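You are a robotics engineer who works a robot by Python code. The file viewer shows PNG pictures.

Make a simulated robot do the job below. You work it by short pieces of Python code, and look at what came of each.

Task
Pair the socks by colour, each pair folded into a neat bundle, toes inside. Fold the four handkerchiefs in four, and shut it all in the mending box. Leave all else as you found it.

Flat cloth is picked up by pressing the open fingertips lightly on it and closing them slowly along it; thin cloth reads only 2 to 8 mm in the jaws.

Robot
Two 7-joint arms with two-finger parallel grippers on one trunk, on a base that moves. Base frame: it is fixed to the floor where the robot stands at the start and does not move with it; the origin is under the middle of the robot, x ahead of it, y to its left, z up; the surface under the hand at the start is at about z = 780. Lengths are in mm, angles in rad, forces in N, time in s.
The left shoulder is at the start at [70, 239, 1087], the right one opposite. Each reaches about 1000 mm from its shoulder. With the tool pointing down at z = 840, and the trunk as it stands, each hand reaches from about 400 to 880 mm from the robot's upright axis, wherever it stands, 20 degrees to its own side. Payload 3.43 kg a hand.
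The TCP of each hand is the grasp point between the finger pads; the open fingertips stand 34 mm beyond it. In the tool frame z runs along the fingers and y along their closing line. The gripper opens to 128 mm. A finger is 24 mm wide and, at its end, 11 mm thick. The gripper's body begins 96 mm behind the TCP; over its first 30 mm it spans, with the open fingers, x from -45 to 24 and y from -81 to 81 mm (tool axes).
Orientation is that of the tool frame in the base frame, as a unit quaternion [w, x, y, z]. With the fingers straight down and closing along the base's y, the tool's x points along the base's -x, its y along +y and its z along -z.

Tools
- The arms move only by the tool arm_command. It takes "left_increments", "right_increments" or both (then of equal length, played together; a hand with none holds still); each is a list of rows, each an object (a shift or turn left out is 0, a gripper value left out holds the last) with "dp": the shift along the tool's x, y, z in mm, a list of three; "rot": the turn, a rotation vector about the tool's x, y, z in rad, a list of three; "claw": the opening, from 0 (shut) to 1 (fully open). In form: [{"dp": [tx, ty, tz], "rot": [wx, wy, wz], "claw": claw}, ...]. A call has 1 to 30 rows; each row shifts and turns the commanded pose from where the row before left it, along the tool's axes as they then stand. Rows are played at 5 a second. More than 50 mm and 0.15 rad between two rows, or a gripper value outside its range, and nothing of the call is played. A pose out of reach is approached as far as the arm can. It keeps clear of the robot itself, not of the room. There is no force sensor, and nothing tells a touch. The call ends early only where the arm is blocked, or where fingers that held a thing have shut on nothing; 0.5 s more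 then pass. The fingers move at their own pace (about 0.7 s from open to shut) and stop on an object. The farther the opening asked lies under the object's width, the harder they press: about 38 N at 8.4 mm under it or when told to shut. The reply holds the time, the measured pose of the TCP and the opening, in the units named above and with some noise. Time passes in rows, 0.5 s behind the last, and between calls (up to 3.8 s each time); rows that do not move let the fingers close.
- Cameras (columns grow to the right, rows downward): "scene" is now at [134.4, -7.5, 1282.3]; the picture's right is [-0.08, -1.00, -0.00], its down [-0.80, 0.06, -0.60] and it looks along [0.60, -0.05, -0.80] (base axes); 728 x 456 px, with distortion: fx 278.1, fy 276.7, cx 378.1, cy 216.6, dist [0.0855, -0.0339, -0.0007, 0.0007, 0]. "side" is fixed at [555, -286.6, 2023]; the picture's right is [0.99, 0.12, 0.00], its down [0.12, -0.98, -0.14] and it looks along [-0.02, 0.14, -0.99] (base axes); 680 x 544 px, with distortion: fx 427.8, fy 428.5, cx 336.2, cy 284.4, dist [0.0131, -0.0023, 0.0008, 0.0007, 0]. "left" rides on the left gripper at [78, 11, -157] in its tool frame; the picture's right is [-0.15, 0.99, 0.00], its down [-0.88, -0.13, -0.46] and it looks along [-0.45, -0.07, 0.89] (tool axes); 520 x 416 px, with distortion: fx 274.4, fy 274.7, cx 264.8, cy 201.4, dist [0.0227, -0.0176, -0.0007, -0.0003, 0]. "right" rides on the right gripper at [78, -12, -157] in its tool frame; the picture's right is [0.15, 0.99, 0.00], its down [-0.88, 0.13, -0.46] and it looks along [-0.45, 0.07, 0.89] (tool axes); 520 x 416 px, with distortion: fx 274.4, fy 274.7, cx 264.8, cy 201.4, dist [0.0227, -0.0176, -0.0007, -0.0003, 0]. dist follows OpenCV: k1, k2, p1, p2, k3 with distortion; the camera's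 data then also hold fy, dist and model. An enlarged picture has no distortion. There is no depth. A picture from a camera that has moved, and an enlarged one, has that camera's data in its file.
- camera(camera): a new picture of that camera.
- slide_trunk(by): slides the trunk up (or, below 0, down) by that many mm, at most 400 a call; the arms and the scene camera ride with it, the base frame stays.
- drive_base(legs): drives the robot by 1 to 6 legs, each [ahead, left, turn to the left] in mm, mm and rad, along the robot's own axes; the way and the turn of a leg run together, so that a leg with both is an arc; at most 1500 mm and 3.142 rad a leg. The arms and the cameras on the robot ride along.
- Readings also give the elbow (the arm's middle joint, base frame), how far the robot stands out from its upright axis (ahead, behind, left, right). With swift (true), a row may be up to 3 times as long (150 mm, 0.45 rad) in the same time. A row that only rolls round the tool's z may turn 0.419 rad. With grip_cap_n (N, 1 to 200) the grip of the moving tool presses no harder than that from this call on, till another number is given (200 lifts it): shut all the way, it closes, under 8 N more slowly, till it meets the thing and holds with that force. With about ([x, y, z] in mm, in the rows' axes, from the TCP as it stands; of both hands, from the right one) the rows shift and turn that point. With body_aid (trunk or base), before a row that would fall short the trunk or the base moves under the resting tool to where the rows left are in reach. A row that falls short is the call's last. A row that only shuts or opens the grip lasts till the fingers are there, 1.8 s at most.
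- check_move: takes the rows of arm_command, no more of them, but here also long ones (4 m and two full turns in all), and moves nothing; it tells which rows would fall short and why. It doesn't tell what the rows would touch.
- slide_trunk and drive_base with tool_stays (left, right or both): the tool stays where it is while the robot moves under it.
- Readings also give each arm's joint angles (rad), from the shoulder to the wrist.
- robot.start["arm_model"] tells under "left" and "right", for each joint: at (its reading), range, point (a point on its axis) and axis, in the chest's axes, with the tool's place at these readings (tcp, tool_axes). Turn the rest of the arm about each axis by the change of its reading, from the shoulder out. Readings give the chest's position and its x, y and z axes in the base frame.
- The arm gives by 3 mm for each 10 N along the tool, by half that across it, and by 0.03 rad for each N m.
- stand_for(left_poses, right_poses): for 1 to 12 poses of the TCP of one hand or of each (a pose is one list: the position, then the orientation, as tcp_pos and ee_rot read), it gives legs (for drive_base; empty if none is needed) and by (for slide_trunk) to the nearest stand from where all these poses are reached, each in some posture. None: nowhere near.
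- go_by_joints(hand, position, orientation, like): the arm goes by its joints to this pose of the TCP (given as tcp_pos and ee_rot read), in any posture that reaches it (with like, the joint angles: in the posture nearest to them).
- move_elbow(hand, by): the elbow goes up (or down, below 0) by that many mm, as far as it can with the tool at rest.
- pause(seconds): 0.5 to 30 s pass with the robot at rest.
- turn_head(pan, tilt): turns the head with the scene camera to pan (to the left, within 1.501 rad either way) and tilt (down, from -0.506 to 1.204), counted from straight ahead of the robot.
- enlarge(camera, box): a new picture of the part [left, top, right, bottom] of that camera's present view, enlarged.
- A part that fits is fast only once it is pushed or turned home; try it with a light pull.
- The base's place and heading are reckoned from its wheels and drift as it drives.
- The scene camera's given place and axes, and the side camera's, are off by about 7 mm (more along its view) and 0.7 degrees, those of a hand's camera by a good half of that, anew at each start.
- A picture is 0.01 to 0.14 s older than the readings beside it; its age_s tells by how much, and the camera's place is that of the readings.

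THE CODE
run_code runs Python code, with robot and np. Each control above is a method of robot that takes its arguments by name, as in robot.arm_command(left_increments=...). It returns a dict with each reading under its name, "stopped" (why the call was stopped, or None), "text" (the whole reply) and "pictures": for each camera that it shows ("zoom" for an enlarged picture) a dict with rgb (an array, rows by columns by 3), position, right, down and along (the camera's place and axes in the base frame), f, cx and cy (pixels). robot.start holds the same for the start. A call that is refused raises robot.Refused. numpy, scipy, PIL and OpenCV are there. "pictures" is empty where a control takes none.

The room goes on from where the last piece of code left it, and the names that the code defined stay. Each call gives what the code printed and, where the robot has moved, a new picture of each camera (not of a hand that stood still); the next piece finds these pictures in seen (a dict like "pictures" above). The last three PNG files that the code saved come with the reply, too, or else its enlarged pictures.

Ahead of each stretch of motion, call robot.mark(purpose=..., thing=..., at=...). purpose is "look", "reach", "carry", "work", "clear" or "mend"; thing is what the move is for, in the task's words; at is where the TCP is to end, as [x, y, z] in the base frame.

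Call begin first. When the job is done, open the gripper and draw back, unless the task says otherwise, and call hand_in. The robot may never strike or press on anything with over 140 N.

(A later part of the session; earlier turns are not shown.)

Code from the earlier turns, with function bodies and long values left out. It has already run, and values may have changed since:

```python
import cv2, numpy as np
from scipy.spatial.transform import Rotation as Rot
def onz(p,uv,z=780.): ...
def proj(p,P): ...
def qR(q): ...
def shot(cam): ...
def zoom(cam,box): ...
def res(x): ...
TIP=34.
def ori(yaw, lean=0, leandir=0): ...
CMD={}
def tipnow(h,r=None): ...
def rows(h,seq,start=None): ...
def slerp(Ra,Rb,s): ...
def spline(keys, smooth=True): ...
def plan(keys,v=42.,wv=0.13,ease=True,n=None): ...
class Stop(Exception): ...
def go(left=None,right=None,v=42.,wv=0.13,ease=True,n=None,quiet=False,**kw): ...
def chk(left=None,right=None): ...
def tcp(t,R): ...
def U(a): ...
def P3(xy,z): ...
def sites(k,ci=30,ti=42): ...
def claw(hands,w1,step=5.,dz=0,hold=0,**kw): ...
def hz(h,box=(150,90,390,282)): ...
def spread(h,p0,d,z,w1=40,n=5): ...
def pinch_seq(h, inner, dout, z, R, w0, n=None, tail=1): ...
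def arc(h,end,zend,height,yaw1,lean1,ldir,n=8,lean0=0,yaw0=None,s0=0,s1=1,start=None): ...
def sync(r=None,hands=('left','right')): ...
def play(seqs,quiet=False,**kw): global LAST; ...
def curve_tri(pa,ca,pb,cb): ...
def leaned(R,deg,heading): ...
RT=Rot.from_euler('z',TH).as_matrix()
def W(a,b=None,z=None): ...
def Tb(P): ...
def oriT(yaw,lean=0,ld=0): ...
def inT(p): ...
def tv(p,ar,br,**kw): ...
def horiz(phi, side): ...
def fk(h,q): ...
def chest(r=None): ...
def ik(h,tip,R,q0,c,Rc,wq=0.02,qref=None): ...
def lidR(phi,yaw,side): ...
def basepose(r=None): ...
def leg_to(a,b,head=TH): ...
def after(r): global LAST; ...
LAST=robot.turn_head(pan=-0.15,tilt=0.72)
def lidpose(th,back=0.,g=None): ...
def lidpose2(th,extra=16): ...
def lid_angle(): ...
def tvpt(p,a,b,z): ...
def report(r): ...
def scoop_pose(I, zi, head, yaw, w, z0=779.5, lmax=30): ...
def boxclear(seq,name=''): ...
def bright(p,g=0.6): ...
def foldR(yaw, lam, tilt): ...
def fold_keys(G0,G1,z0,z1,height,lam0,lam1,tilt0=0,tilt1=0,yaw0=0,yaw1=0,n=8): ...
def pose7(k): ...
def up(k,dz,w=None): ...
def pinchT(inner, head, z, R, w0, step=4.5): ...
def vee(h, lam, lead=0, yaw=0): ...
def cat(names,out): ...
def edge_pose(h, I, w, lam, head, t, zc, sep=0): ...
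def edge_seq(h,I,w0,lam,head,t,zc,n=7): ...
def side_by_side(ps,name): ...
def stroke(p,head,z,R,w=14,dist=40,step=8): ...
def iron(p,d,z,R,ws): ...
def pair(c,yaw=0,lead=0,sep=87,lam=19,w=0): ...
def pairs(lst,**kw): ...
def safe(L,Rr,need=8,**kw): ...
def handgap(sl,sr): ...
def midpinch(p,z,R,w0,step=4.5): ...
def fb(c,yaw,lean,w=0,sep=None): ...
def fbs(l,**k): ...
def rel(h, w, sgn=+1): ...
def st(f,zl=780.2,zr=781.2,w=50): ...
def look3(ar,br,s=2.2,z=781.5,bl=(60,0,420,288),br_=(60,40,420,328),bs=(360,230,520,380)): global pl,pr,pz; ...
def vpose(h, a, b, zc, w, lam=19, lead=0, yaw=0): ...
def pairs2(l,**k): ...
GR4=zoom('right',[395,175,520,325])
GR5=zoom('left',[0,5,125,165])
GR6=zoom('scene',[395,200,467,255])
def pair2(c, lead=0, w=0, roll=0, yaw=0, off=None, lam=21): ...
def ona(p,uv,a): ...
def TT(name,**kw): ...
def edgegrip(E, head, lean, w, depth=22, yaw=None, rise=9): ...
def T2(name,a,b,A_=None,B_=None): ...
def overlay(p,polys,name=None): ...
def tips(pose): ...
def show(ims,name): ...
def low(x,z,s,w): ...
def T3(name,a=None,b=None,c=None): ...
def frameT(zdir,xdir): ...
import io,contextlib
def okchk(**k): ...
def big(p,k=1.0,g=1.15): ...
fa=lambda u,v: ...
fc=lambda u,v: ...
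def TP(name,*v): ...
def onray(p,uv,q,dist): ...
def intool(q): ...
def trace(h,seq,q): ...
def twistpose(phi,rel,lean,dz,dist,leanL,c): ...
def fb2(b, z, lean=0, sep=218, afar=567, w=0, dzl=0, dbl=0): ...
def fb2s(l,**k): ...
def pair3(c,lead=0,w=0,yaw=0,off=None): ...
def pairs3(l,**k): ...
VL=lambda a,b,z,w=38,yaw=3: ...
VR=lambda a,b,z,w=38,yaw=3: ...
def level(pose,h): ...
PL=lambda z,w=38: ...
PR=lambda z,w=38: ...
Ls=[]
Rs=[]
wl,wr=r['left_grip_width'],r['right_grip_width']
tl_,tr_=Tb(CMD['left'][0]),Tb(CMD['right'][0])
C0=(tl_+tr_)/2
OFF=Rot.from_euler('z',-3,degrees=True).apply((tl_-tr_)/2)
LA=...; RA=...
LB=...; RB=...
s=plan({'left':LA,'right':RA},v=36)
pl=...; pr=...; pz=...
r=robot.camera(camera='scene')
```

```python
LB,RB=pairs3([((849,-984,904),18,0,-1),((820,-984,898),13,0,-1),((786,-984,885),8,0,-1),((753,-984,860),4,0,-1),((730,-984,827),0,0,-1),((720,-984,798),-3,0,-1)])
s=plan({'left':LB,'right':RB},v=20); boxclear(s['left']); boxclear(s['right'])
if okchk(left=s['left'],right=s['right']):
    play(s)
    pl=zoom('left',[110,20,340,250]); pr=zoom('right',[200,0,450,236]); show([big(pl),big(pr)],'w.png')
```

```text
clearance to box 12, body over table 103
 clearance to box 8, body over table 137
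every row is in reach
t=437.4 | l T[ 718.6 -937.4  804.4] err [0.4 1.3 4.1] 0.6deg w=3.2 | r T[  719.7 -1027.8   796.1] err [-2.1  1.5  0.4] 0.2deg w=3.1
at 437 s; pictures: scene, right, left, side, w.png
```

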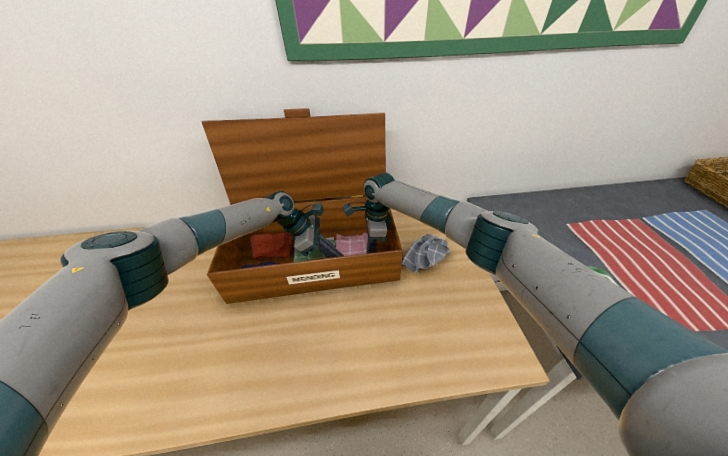

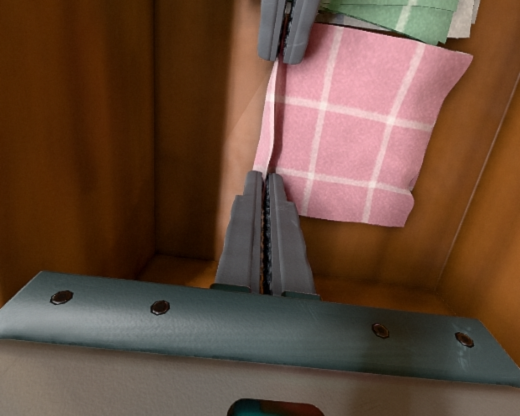

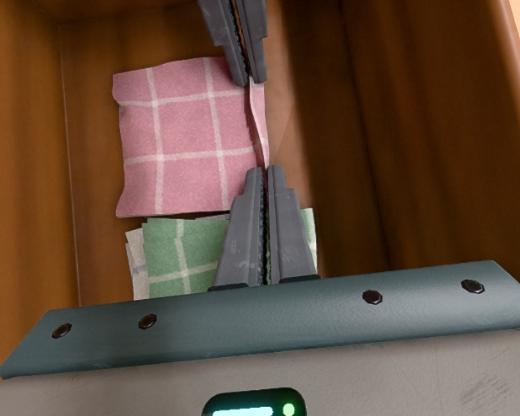

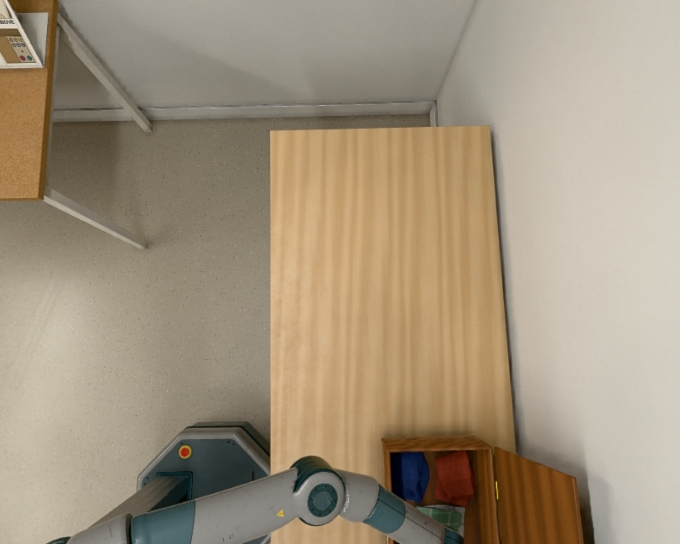

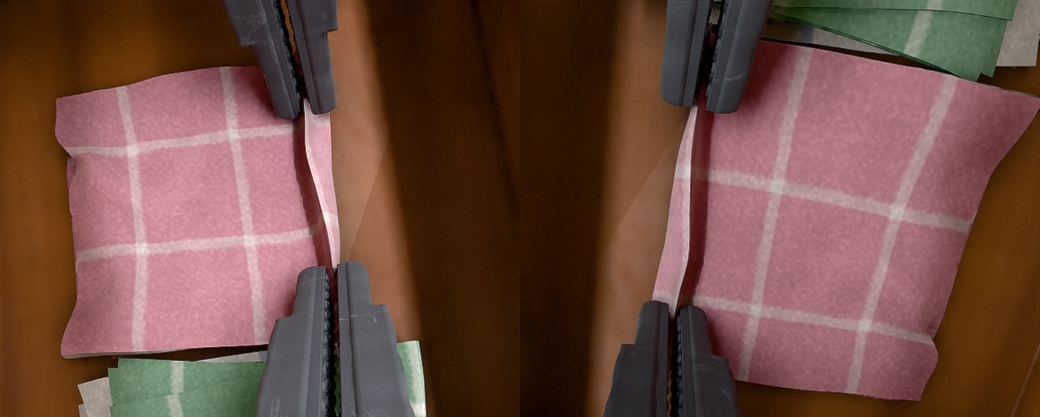

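```python
k1=pair3((709,-984,799.5),-7,22,-1); Lk,Rk=pairs3([((692,-984,802),-13,22,-1),((691,-983,835),-11,24,-1)])
s1=plan({'left':[k1[0]],'right':[k1[1]]},n=3)
cm=dict(CMD); CMD['left']=k1[0]; CMD['right']=k1[1]
s2=plan({'left':Lk,'right':Rk},v=14); CMD.update(cm)
s={h:s1[h]+s2[h] for h in s1}; boxclear(s['left']); boxclear(s['right'])
if okchk(left=s['left'],right=s['right']):
    robot.mark(purpose="clear",thing="pink handkerchief",at=[float(x) for x in tcp(Rk[-1][0],Rk[-1][1])])
    play(s)
    pl=zoom('left',[60,20,330,250]); pr=zoom('right',[220,10,490,240])
    tv(pl,(670,870),(-1070,-890),z=795,s=3.2,grid=20,name='a.png'); tv(pr,(670,870),(-1070,-890),z=795,s=3.2,grid=20,name='b.png'); cat(['a.png','b.png'],'v.png')
```

```text
clearance to box 3, body over table 99
 clearance to box 7, body over table 125
every row is in reach
t=439.7 | l T[ 690.1 -936.4  840.9] err [0.9 1.3 3.6] 0.3deg w=22.3 | r T[  690.8 -1027.1   833. ] err [-2.   1.2  0.3] 0.3deg w=22.1
at 440 s; pictures: scene, right, left, side, v.png
```

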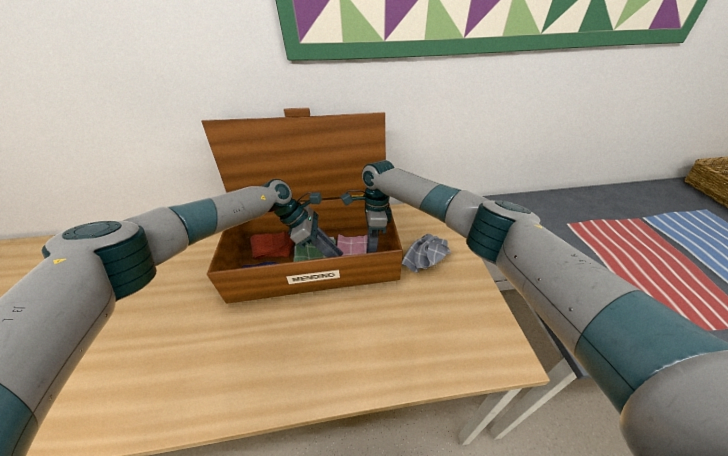

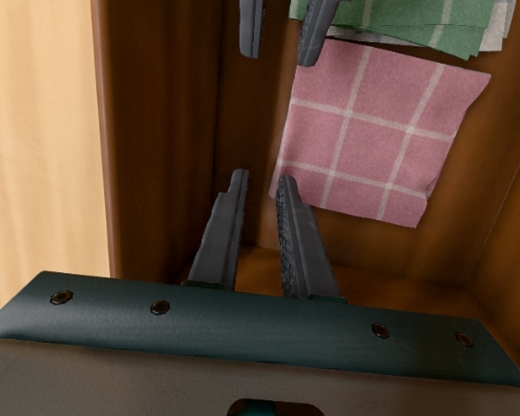

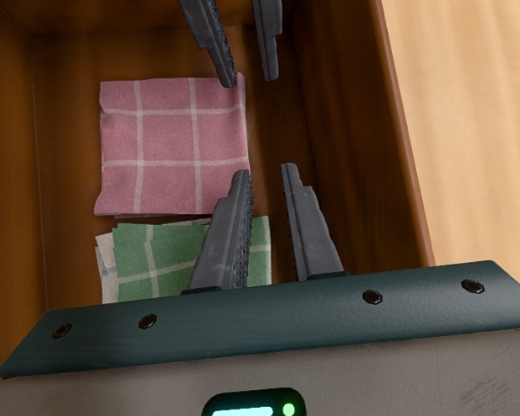

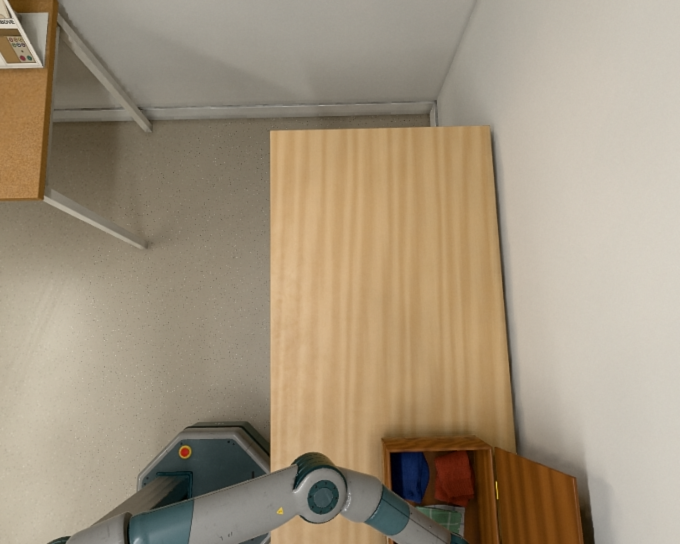

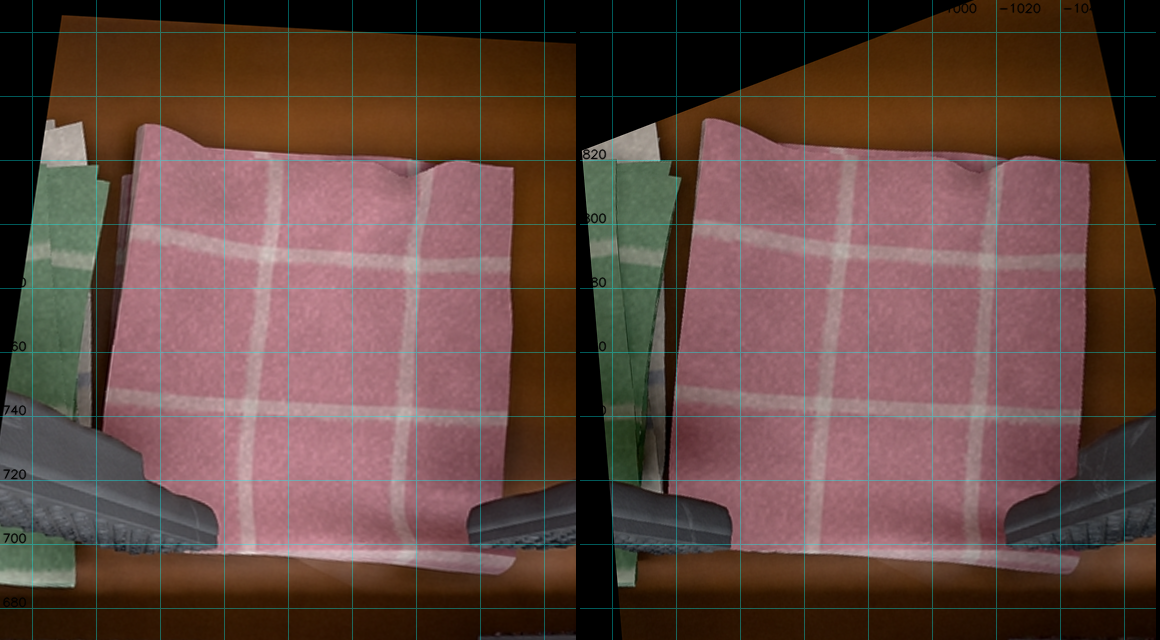

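```python
GR7=zoom('scene',[394,226,458,278]); show([big(GR4),big(GR5),big(GR6)],'a.png'); big(GR7,1.7).save('b.png')
for p in(GR4,GR5,GR6,GR7): print(np.round(Tb(p['position'])))
```

```text
[  432. -1136.  1136.]
[  434. -1069.  1133.]
[ 135. -967. 1383.]
[ 138. -965. 1497.]
at 440 s; pictures: a.png, b.png
```

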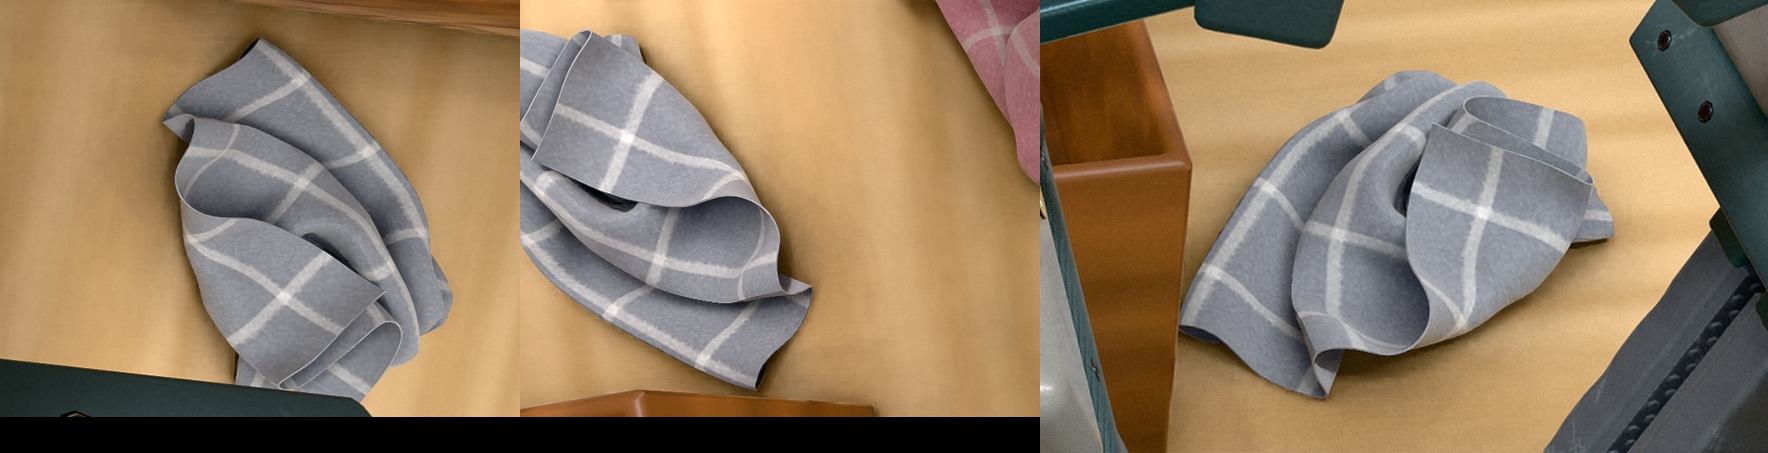

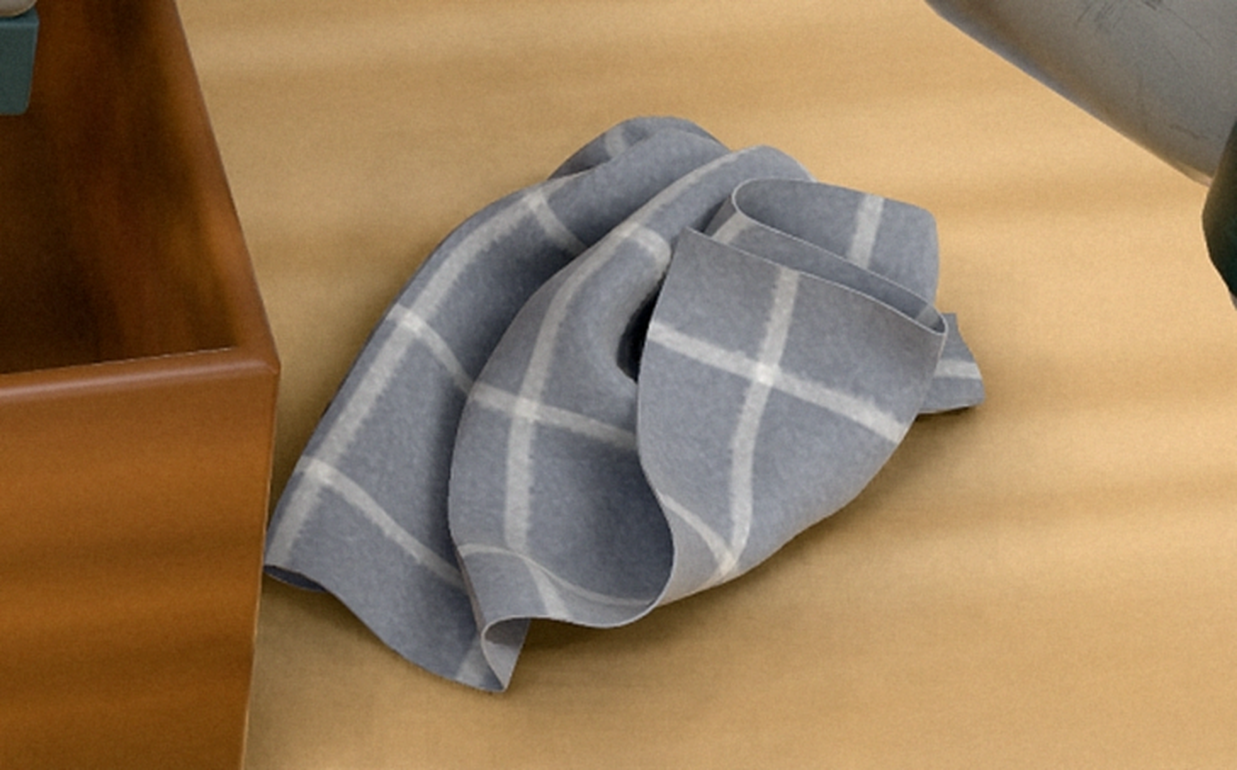

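```python
def TG(name,r=None,l=None,s6=None,s7=None):
    v=[]
    if r: v.append((GR4,r))
    if l: v.append((GR5,(l[0]-520,l[1])))
    if s6: v.append((GR6,(s6[0]-1040,s6[1])))
    if s7: v.append((GR7,(s7[0]/1.7,s7[1]/1.7)))
    return TP(name,*v)
G0=TG('corner',(384,292),(533,161),(1434,124),(684,227))
GX=TG('cross',(284,297),(626,138),(1481,212),(762,375))
GA=TG('edge A stripe (left edge)',(325,256),(607,190),(1414,186),(651,331))
GB=TG('edge B stripe (far edge)',(340,336),(556,112),(1498,148),(786,270))
TG('edge B bend',(282,388),(590,32),(1593,182),(945,332)); TG('2nd loop',(396,324),None,(1465,105),(735,198))
TG('edge A stripe2',(218,219),(692,203),(1427,284),(662,498)); TG('ridge cross',(304,184),(663,262),(1337,235),(523,408)); TG('ridge cross2',(378,275),(536,186),(1405,131),(630,229))
TG('near tip',(163,122),(812,290),(1326,398),(503,690)); TG('box side tip',(259,39),(757,388),(1180,328),(267,569)); TG('right tip',None,(634,36),(1614,238),(983,405))
```

```text
corner [  724.5 -1226.    834.9] [1.2, 2.0, 0.5, 1.1]
cross [  700.2 -1239.8   811.8] [1.0, 1.5, 0.1, 0.5]
edge A stripe (left edge) [  709.9 -1216.8   818.4] [0.9, 2.3, 0.5, 1.0]
edge B stripe (far edge) [  722.1 -1251.4   820.9] [1.0, 1.9, 1.1, 0.2]
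edge B bend [  694.  -1276.4   826.9] [2.0, 2.2, 0.7, 0.8]
2nd loop [  722.3 -1235.6   845.9] [0.9, 0.8, 0.5]
edge A stripe2 [  670.8 -1208.8   809.7] [4.6, 4.7, 2.0, 1.1]
ridge cross [  704.3 -1188.    803.9] [1.9, 3.0, 0.1, 1.1]
ridge cross2 [  743.1 -1223.8   814.8] [1.6, 0.8, 0.7, 1.8]
near tip [  646.  -1169.8   783.8] [1.3, 1.6, 0.6, 0.8]
box side tip [  678.7 -1125.2   792.3] [1.7, 1.7, 0.7, 0.7]
right tip [  705.7 -1297.6   785.1] [0.6, 0.1, 0.6]
at 440 s; pictures: none, as the robot has not moved
```

```python
def clear_ok(seq,need=6):
    b=io.StringIO()
    with contextlib.redirect_stdout(b): boxclear(seq)
    print(b.getvalue().strip()); return float(b.getvalue().split('clearance to box ')[1].split(',')[0])>=need
Lq=[(W(690,-930,900),vee('left',33,-6),26),(W(672,-915,960),vee('left',34,0),26),(W(620,-905,1000),vee('left',36,0),26)]
Rq=[(W(692,-1032,895),vee('right',7,-6),24),(W(692,-1065,958),vee('right',7,0),24),(W(705,-1170,960),oriT(-80,4,90),24)]
Lq.append((W(570,-900,1015),vee('left',38,0),26)); Rq.append((W(722,-1228,892),oriT(-73,6,197),24))
s=plan({'left':Lq,'right':Rq}); handgap(s['left'],s['right'])
if clear_ok(s['left']) and clear_ok(s['right']) and okchk(left=s['left'],right=s['right']):
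    robot.mark(purpose="reach",thing="grey handkerchief",at=[float(x) for x in W(720,-1228,855)])
    play(s)
    B=zoom('right',[170,70,370,230]); big(B,2).save('w.png')
```

```text
hand gap 34
clearance to box 31, body over table 155
clearance to box 38, body over table 182
every row is in reach
t=442.2 | l T[ 569.8 -899.7 1018.7] err [-0.2  0.3  3.7] 0.5deg w=25.2 | r T[  720.4 -1226.6   892. ] err [-1.6  1.4 -0. ] 0.6deg w=22.1
at 442 s; pictures: scene, right, left, side, w.png
```

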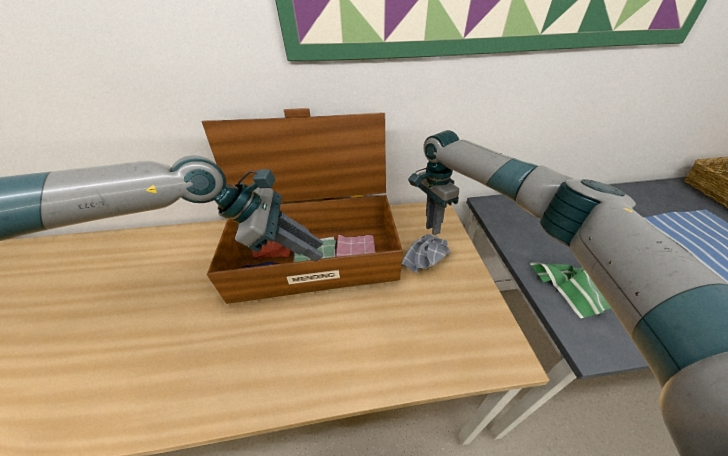

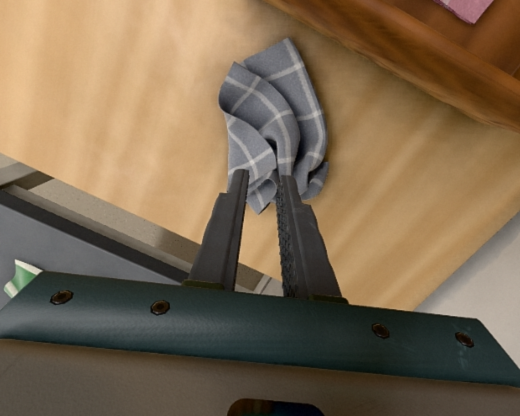

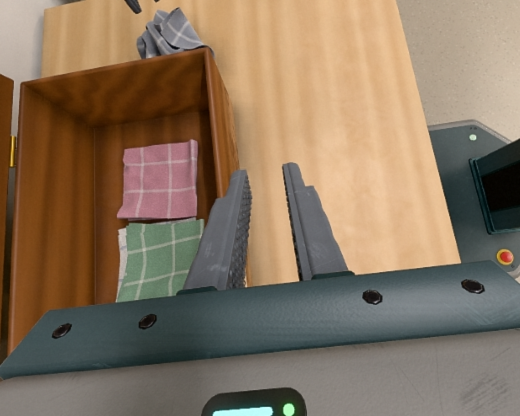

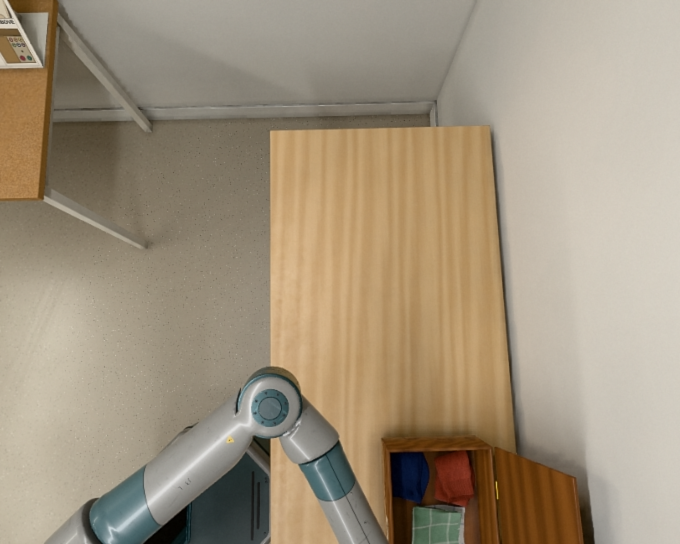

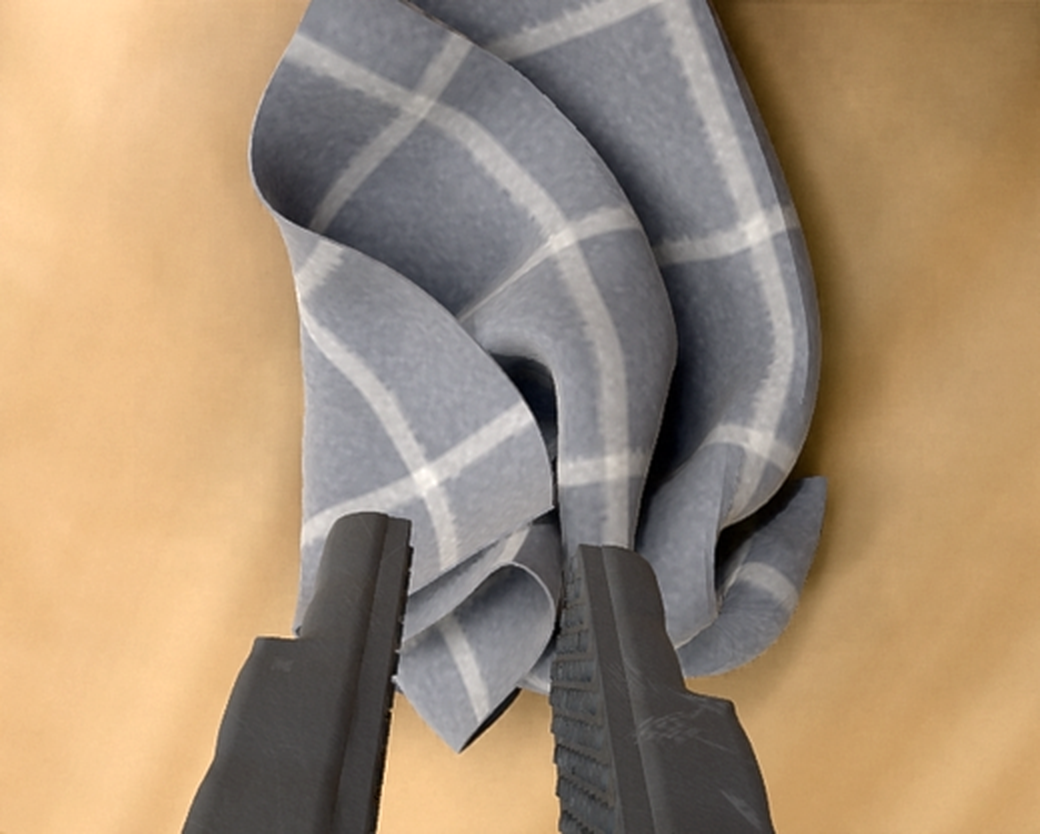

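```python
def TG2(name,b,r=None,l=None,s6=None,s7=None):
    v=[(B,(b[0]/2,b[1]/2))]
    if r: v.append((GR4,r))
    if l: v.append((GR5,(l[0]-520,l[1])))
    if s7: v.append((GR7,(s7[0]/1.7,s7[1]/1.7)))
    return TP(name,*v)
G0=TG2('corner',(553,510),(384,292),(533,161),None,(684,227))
GX=TG2('cross',(427,480),(284,297),(626,138),None,(762,375))
GA=TG2('A stripe',(529,412),(325,256),(607,190),None,(651,331))
GB=TG2('B stripe',(452,570),(340,336),(556,112),None,(786,270))
L2a=TG2('2nd loop',(520,565),(394,322),None,None,(735,205))
L2b=TG2('2nd loop back',(556,620),(402,338),None,None,(760,181))
TG2('3rd stripe top',(484,722),(352,381),None,None,(871,197)); TG2('3rd end',(460,752),(370,398),None,None,(935,215))
TG2('ridge cross',(562,240),(304,184),(663,262),None,(523,408)); TG2('ridge cross2',(614,468),(378,275),(536,186),None,(630,229))
TG2('A stripe2',(338,245),(218,219),(692,203),None,(662,498)); TG2('far flap corner',(826,478),(441,262),None,None,(552,178))
```

```text
corner [  727.8 -1227.3   831.5] [0.4, 1.4, 1.8, 1.0]
cross [  704.7 -1242.1   806.3] [0.2, 1.2, 1.5, 0.4]
A stripe [  716.5 -1219.5   810.6] [0.4, 1.3, 2.2, 1.1]
B stripe [  716.9 -1248.8   826.2] [0.5, 1.5, 2.0, 0.4]
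2nd loop [  726.2 -1236.8   840.8] [0.2, 1.1, 1.3]
2nd loop back [  737.6 -1246.    834.8] [0.5, 1.5, 2.0]
3rd stripe top [  736.6 -1275.3   822.1] [2.3, 4.0, 2.3]
3rd end [  734.  -1282.6   826.4] [1.6, 7.2, 6.8]
ridge cross [  707.9 -1189.2   799.6] [0.3, 2.0, 3.1, 1.1]
ridge cross2 [  735.1 -1220.    822.8] [2.0, 2.4, 0.6, 2.0]
A stripe2 [  670.9 -1208.    809.9] [0.4, 4.8, 4.2, 1.5]
far flap corner [  773.7 -1211.4   806.7] [6.3, 5.6, 3.1]
at 442 s; pictures: none, as the robot has not moved
```

```python
uG=U(243); vG=U(153); RGr=oriT(-117,9,153); yB=RGr[:,1]*np.sign((RT.T@RGr[:,1])[:2]@vG); cerr=W(1.6,-1.4,0)-W(0,0,0)
def back(u,v,z,w,c=1): return (W(P3(G0[:2]+uG*u+vG*v,z))+yB*w/2+cerr*c,RGr,w)
k0=back(-6,-8,848,26); k1=back(-6,-3,817,24); k2=back(-5,8,817,18); k3=back(4,9,818,16)
show([overlay(p,tips(back(-6,-3,817,24,0))).resize((int(p['rgb'].shape[1]*1.5),int(p['rgb'].shape[0]*1.5))) for p in(B,GR7)],'v.png')
s=plan({'right':[k0]})['right']; clear_ok(s+[k1,k2,k3]); ok=okchk(right=s+[k1,k2,k3])
```

```text
clearance to box 73, body over table 154
every row is in reach
at 442 s; pictures: scene, side, v.png
```

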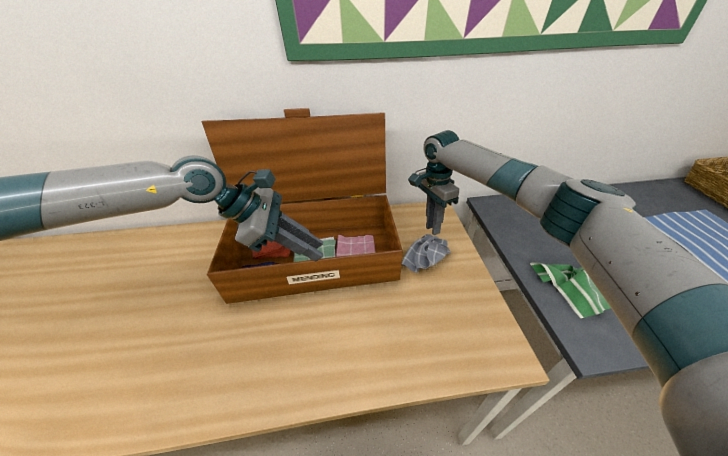

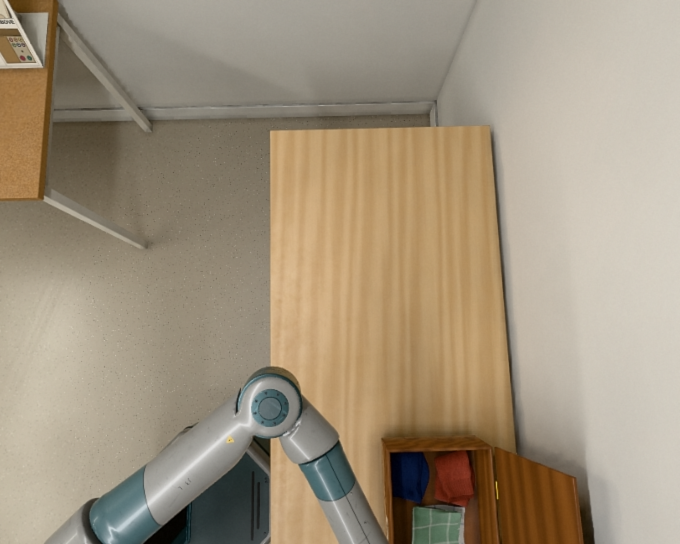

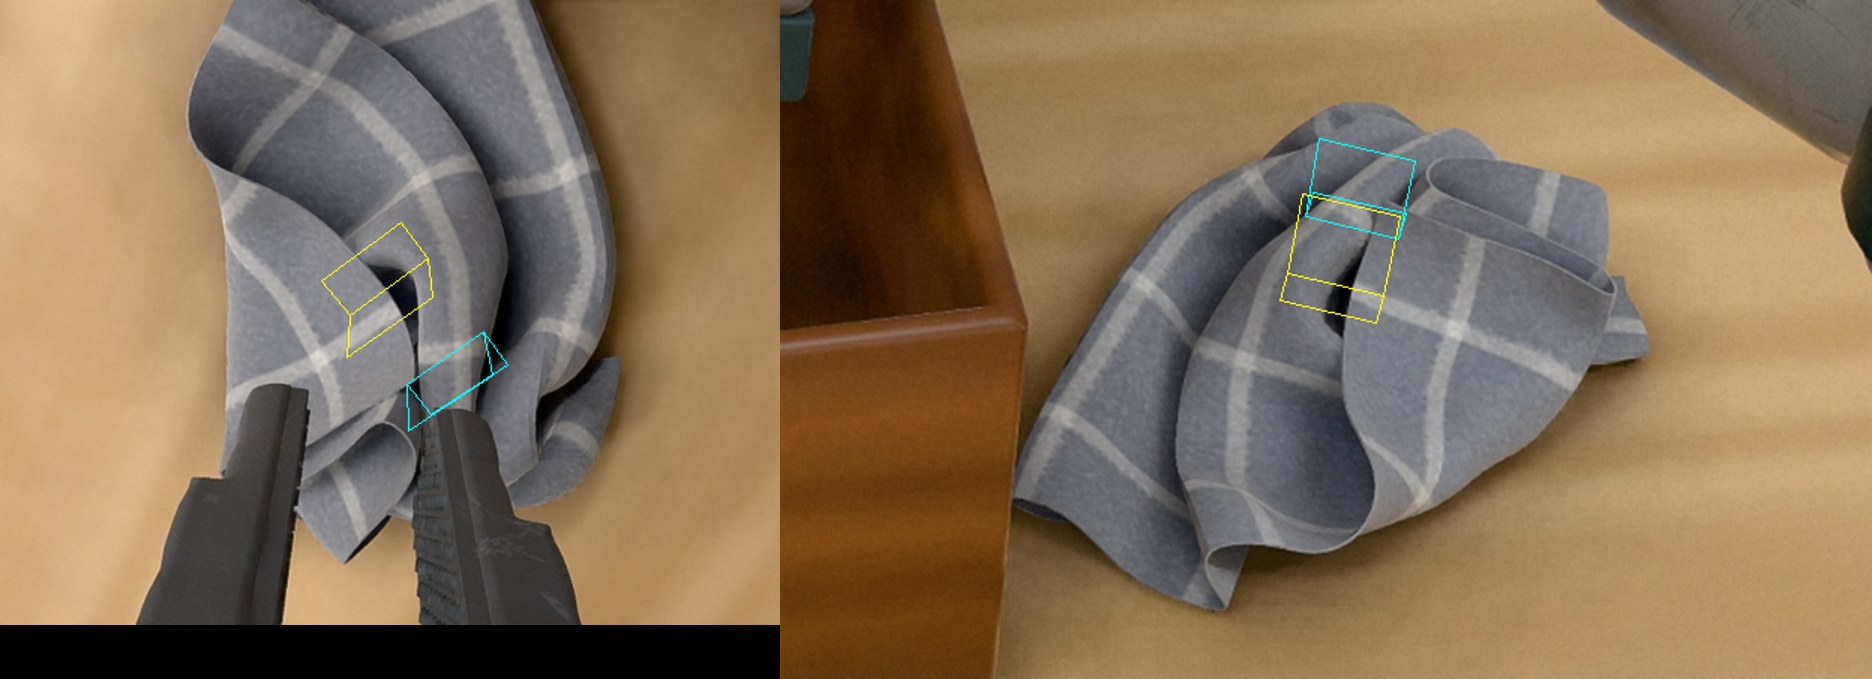

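```python
robot.mark(purpose="reach",thing="grey handkerchief",at=[float(x) for x in tcp(k3[0],k3[1])])
go(right=[k0,back(-6,-5,828,24),k1],v=24)
B=zoom('right',[205,120,335,224]); A=zoom('scene',[408,226,458,266]); show([big(B,1.5),big(A,1.3)],'v.png')
```

```text
t=444.6 | l T[ 569.9 -899.5 1018.5] err [-0.1  0.5  3.5] 0.5deg w=25.2 | r T[  722.3 -1217.9   819.1] err [-1.9  1.4  0.2] 0.4deg w=25.1
at 445 s; pictures: scene, right, side, v.png
```

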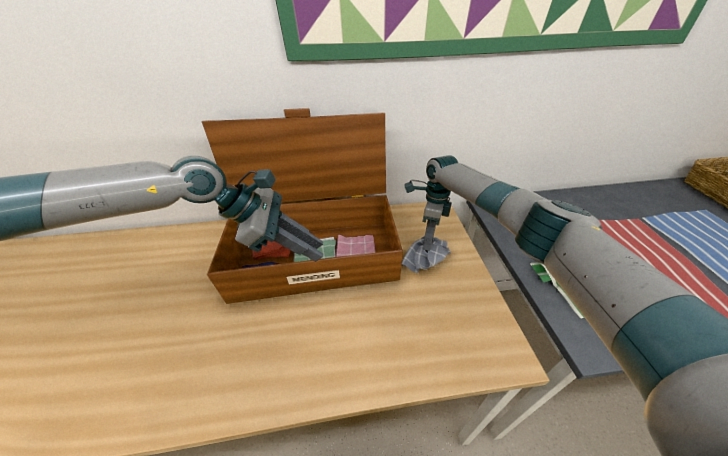

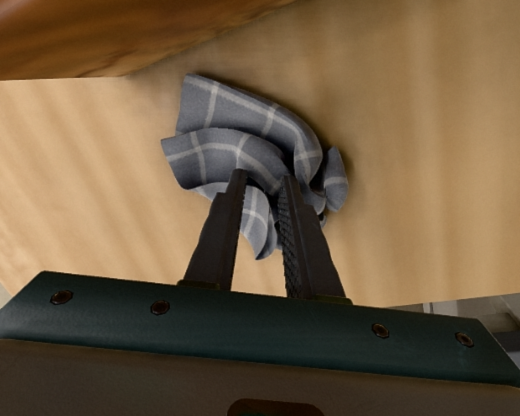

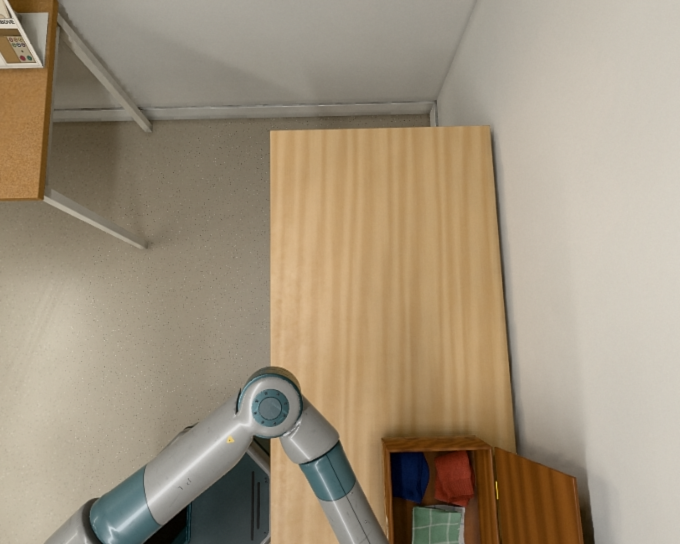

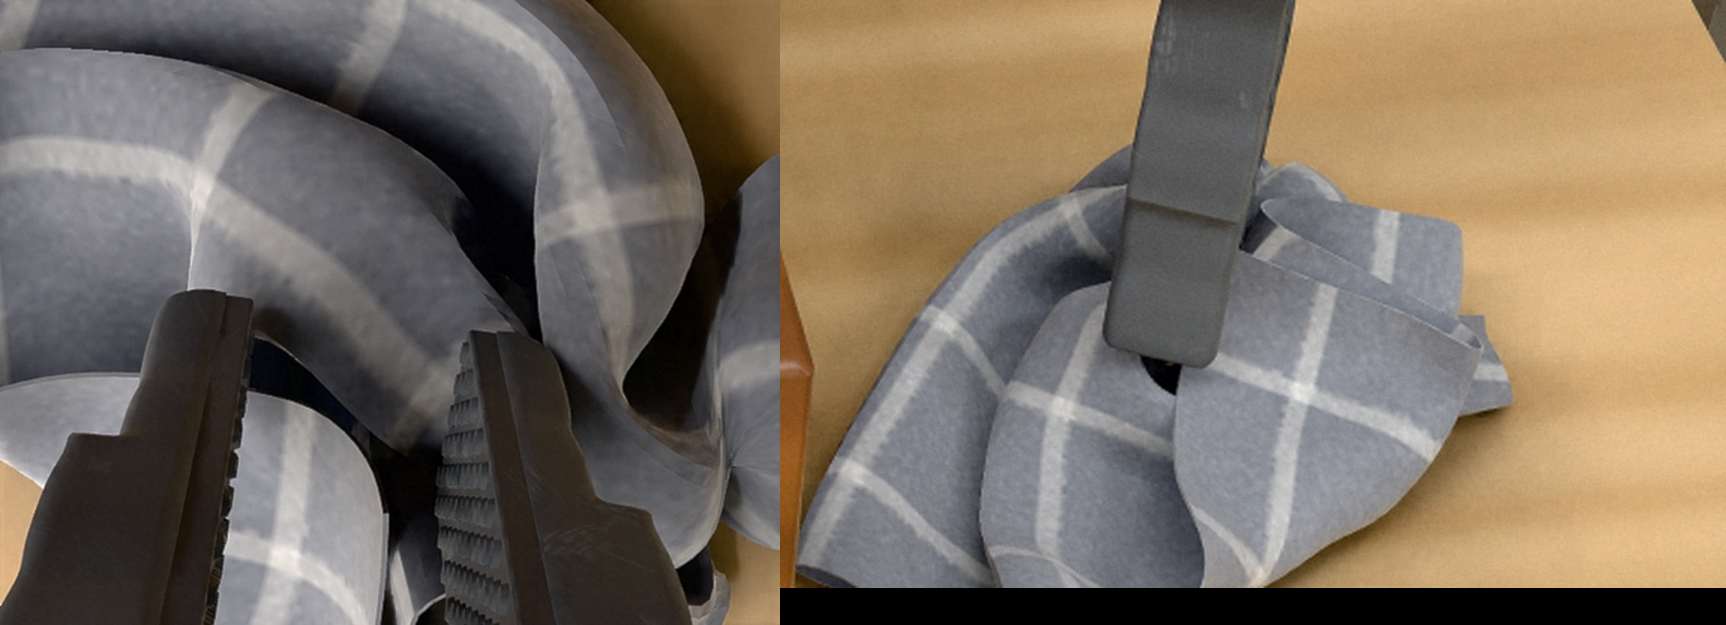

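```python
tr_=np.array(LAST['right_tcp_pos'])+TIP*qR(LAST['right_ee_rot'])[:,2]; RR=qR(LAST['right_ee_rot'])
def intoolR(q): return np.round(RR.T@(W(q)-tr_),1)
pa=np.array([1240-780,252])/1.3; pb=np.array([1329-780,284])/1.3; nn=np.array([pb[1]-pa[1],pa[0]-pb[0]]); nn/=np.linalg.norm(nn)
best=min(((abs((np.ravel(proj(A,onz(B,(387/1.5,515/1.5),z)))[:2]-pa)@nn),z) for z in np.arange(810,845,0.25)))
q=Tb(onz(B,(387/1.5,515/1.5),best[1])); print('corner',np.round(q,1),intoolR(q))
q=TP('cross',(B,(282/1.5,560/1.5)),(A,((1302-780)/1.3,392/1.3))); print(intoolR(q))
q=TP('loop',(B,(428/1.5,603/1.5)),(A,((1262-780)/1.3,210/1.3))); print(intoolR(q))
print(RR.T@yB)
```

```text
corner [  725.9 -1227.5   830.2] [ -6.9   5.6 -12.3]
cross [  701.4 -1243.    804.4] [1.1, 1.1]
[-31.8  -4.7  15.6]
loop [  728.7 -1238.3   835.6] [0.7, 0.7]
[-15.2  12.  -18.8]
[ 0. -1.  0.]
at 445 s; pictures: none, as the robot has not moved
```

```python
go(right=[back(-5,10,816,18),back(6,11,815,16)],v=7)
B=zoom('right',[205,130,335,234]); A=zoom('scene',[408,226,458,266]); show([big(B,1.5,1.3),big(A,1.3)],'v.png')
```

```text
t=445.9 | l T[ 570.  -899.6 1018.5] err [-0.   0.4  3.5] 0.5deg w=25.2 | r T[  708.3 -1224.1   816.6] err [-1.5  1.4  0.3] 0.4deg w=16.1
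at 446 s; pictures: scene, right, side, v.png
```

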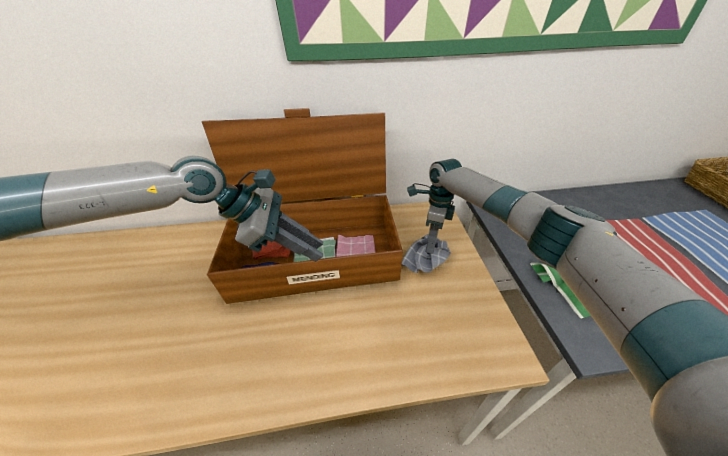

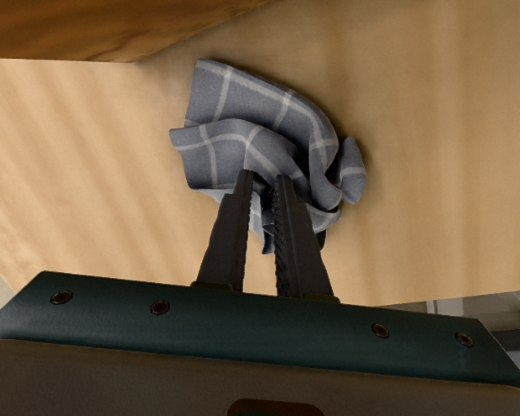

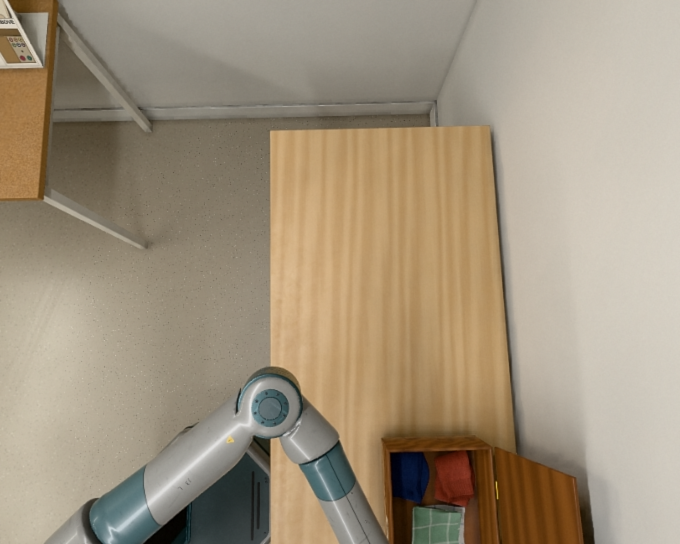

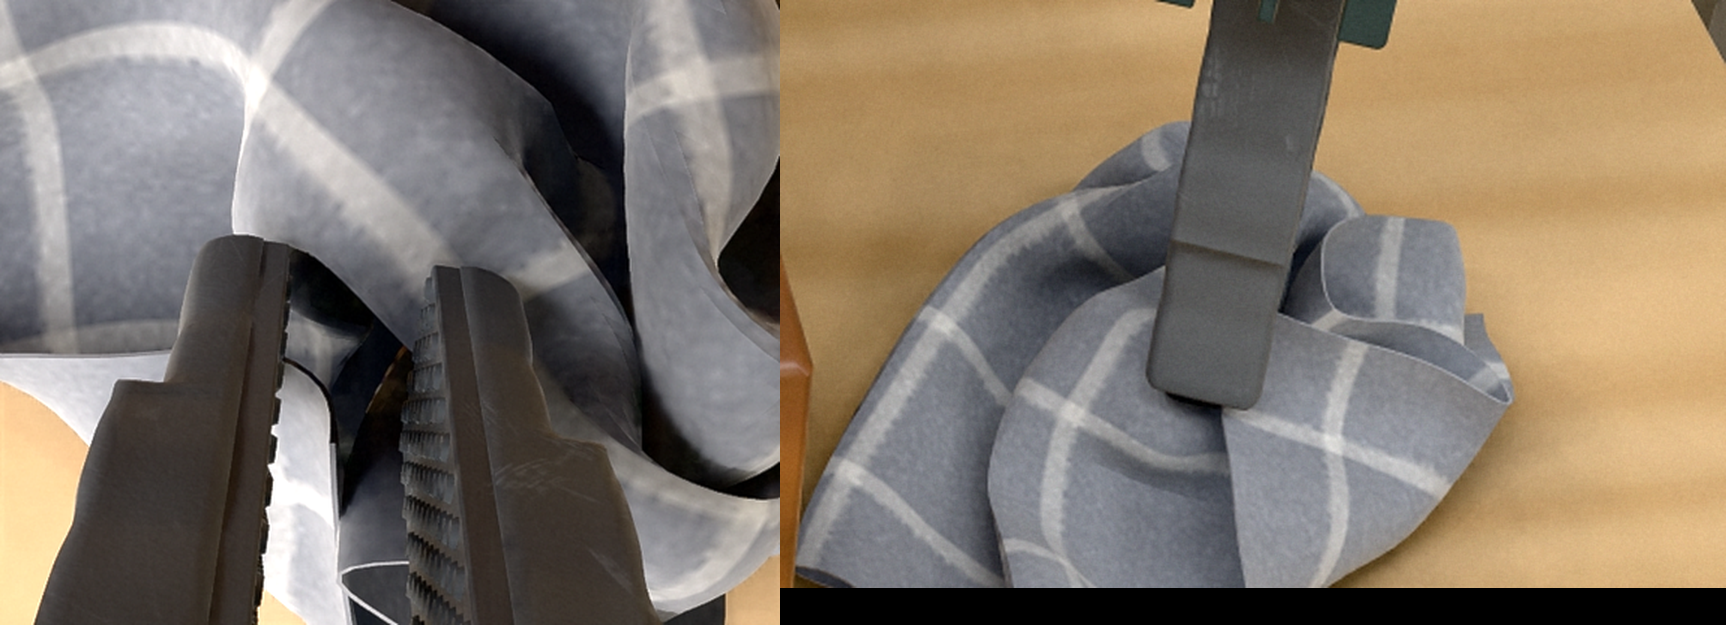

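```python
tr_=np.array(LAST['right_tcp_pos'])+TIP*qR(LAST['right_ee_rot'])[:,2]; RR=qR(LAST['right_ee_rot'])
pa=np.array([1283-780,313])/1.3; pb=np.array([1357-780,341])/1.3; nn=np.array([pb[1]-pa[1],pa[0]-pb[0]]); nn/=np.linalg.norm(nn)
best=min(((abs((np.ravel(proj(A,onz(B,(333/1.5,443/1.5),z)))[:2]-pa)@nn),z) for z in np.arange(805,845,0.25)))
q=Tb(onz(B,(333/1.5,443/1.5),best[1])); print('corner',np.round(q,1),intoolR(q))
q=TP('ridge cross',(B,(257/1.5,80/1.5)),(A,((1070-780)/1.3,415/1.3))); print(intoolR(q))
```

```text
corner [  707.3 -1228.7   832. ] [ -4.7  -1.3 -15.4]
ridge cross [  704.3 -1191.1   802.8] [0.8, 0.8]
[ 27.6 -16.   16.5]
at 446 s; pictures: none, as the robot has not moved
```

```python
t,R,w=CMD['right']; x=R[:,0]; y=R[:,1]; z=R[:,2]
s=[(t-x*3-z*1.5,R,16),(t-x*8-z*2-y*0.5,R,15),(t-x*9-z*2-y*1.5,R,8),(t-x*9-z*2.1-y*2,R,0),(t-x*9-z*2.2-y*2,R,0)]
play({'right':s})
B=zoom('right',[205,130,335,234]); A=zoom('scene',[408,226,458,266]); show([big(B,1.5,1.3),big(A,1.3)],'v.png')
```

```text
t=447.5 | l T[ 569.9 -899.6 1018.5] err [-0.1  0.4  3.5] 0.5deg w=25.2 | r T[  702.  -1231.3   819.1] err [-2.2  1.5  0.3] 0.5deg w=1.5
at 447 s; pictures: scene, right, side, v.png
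```

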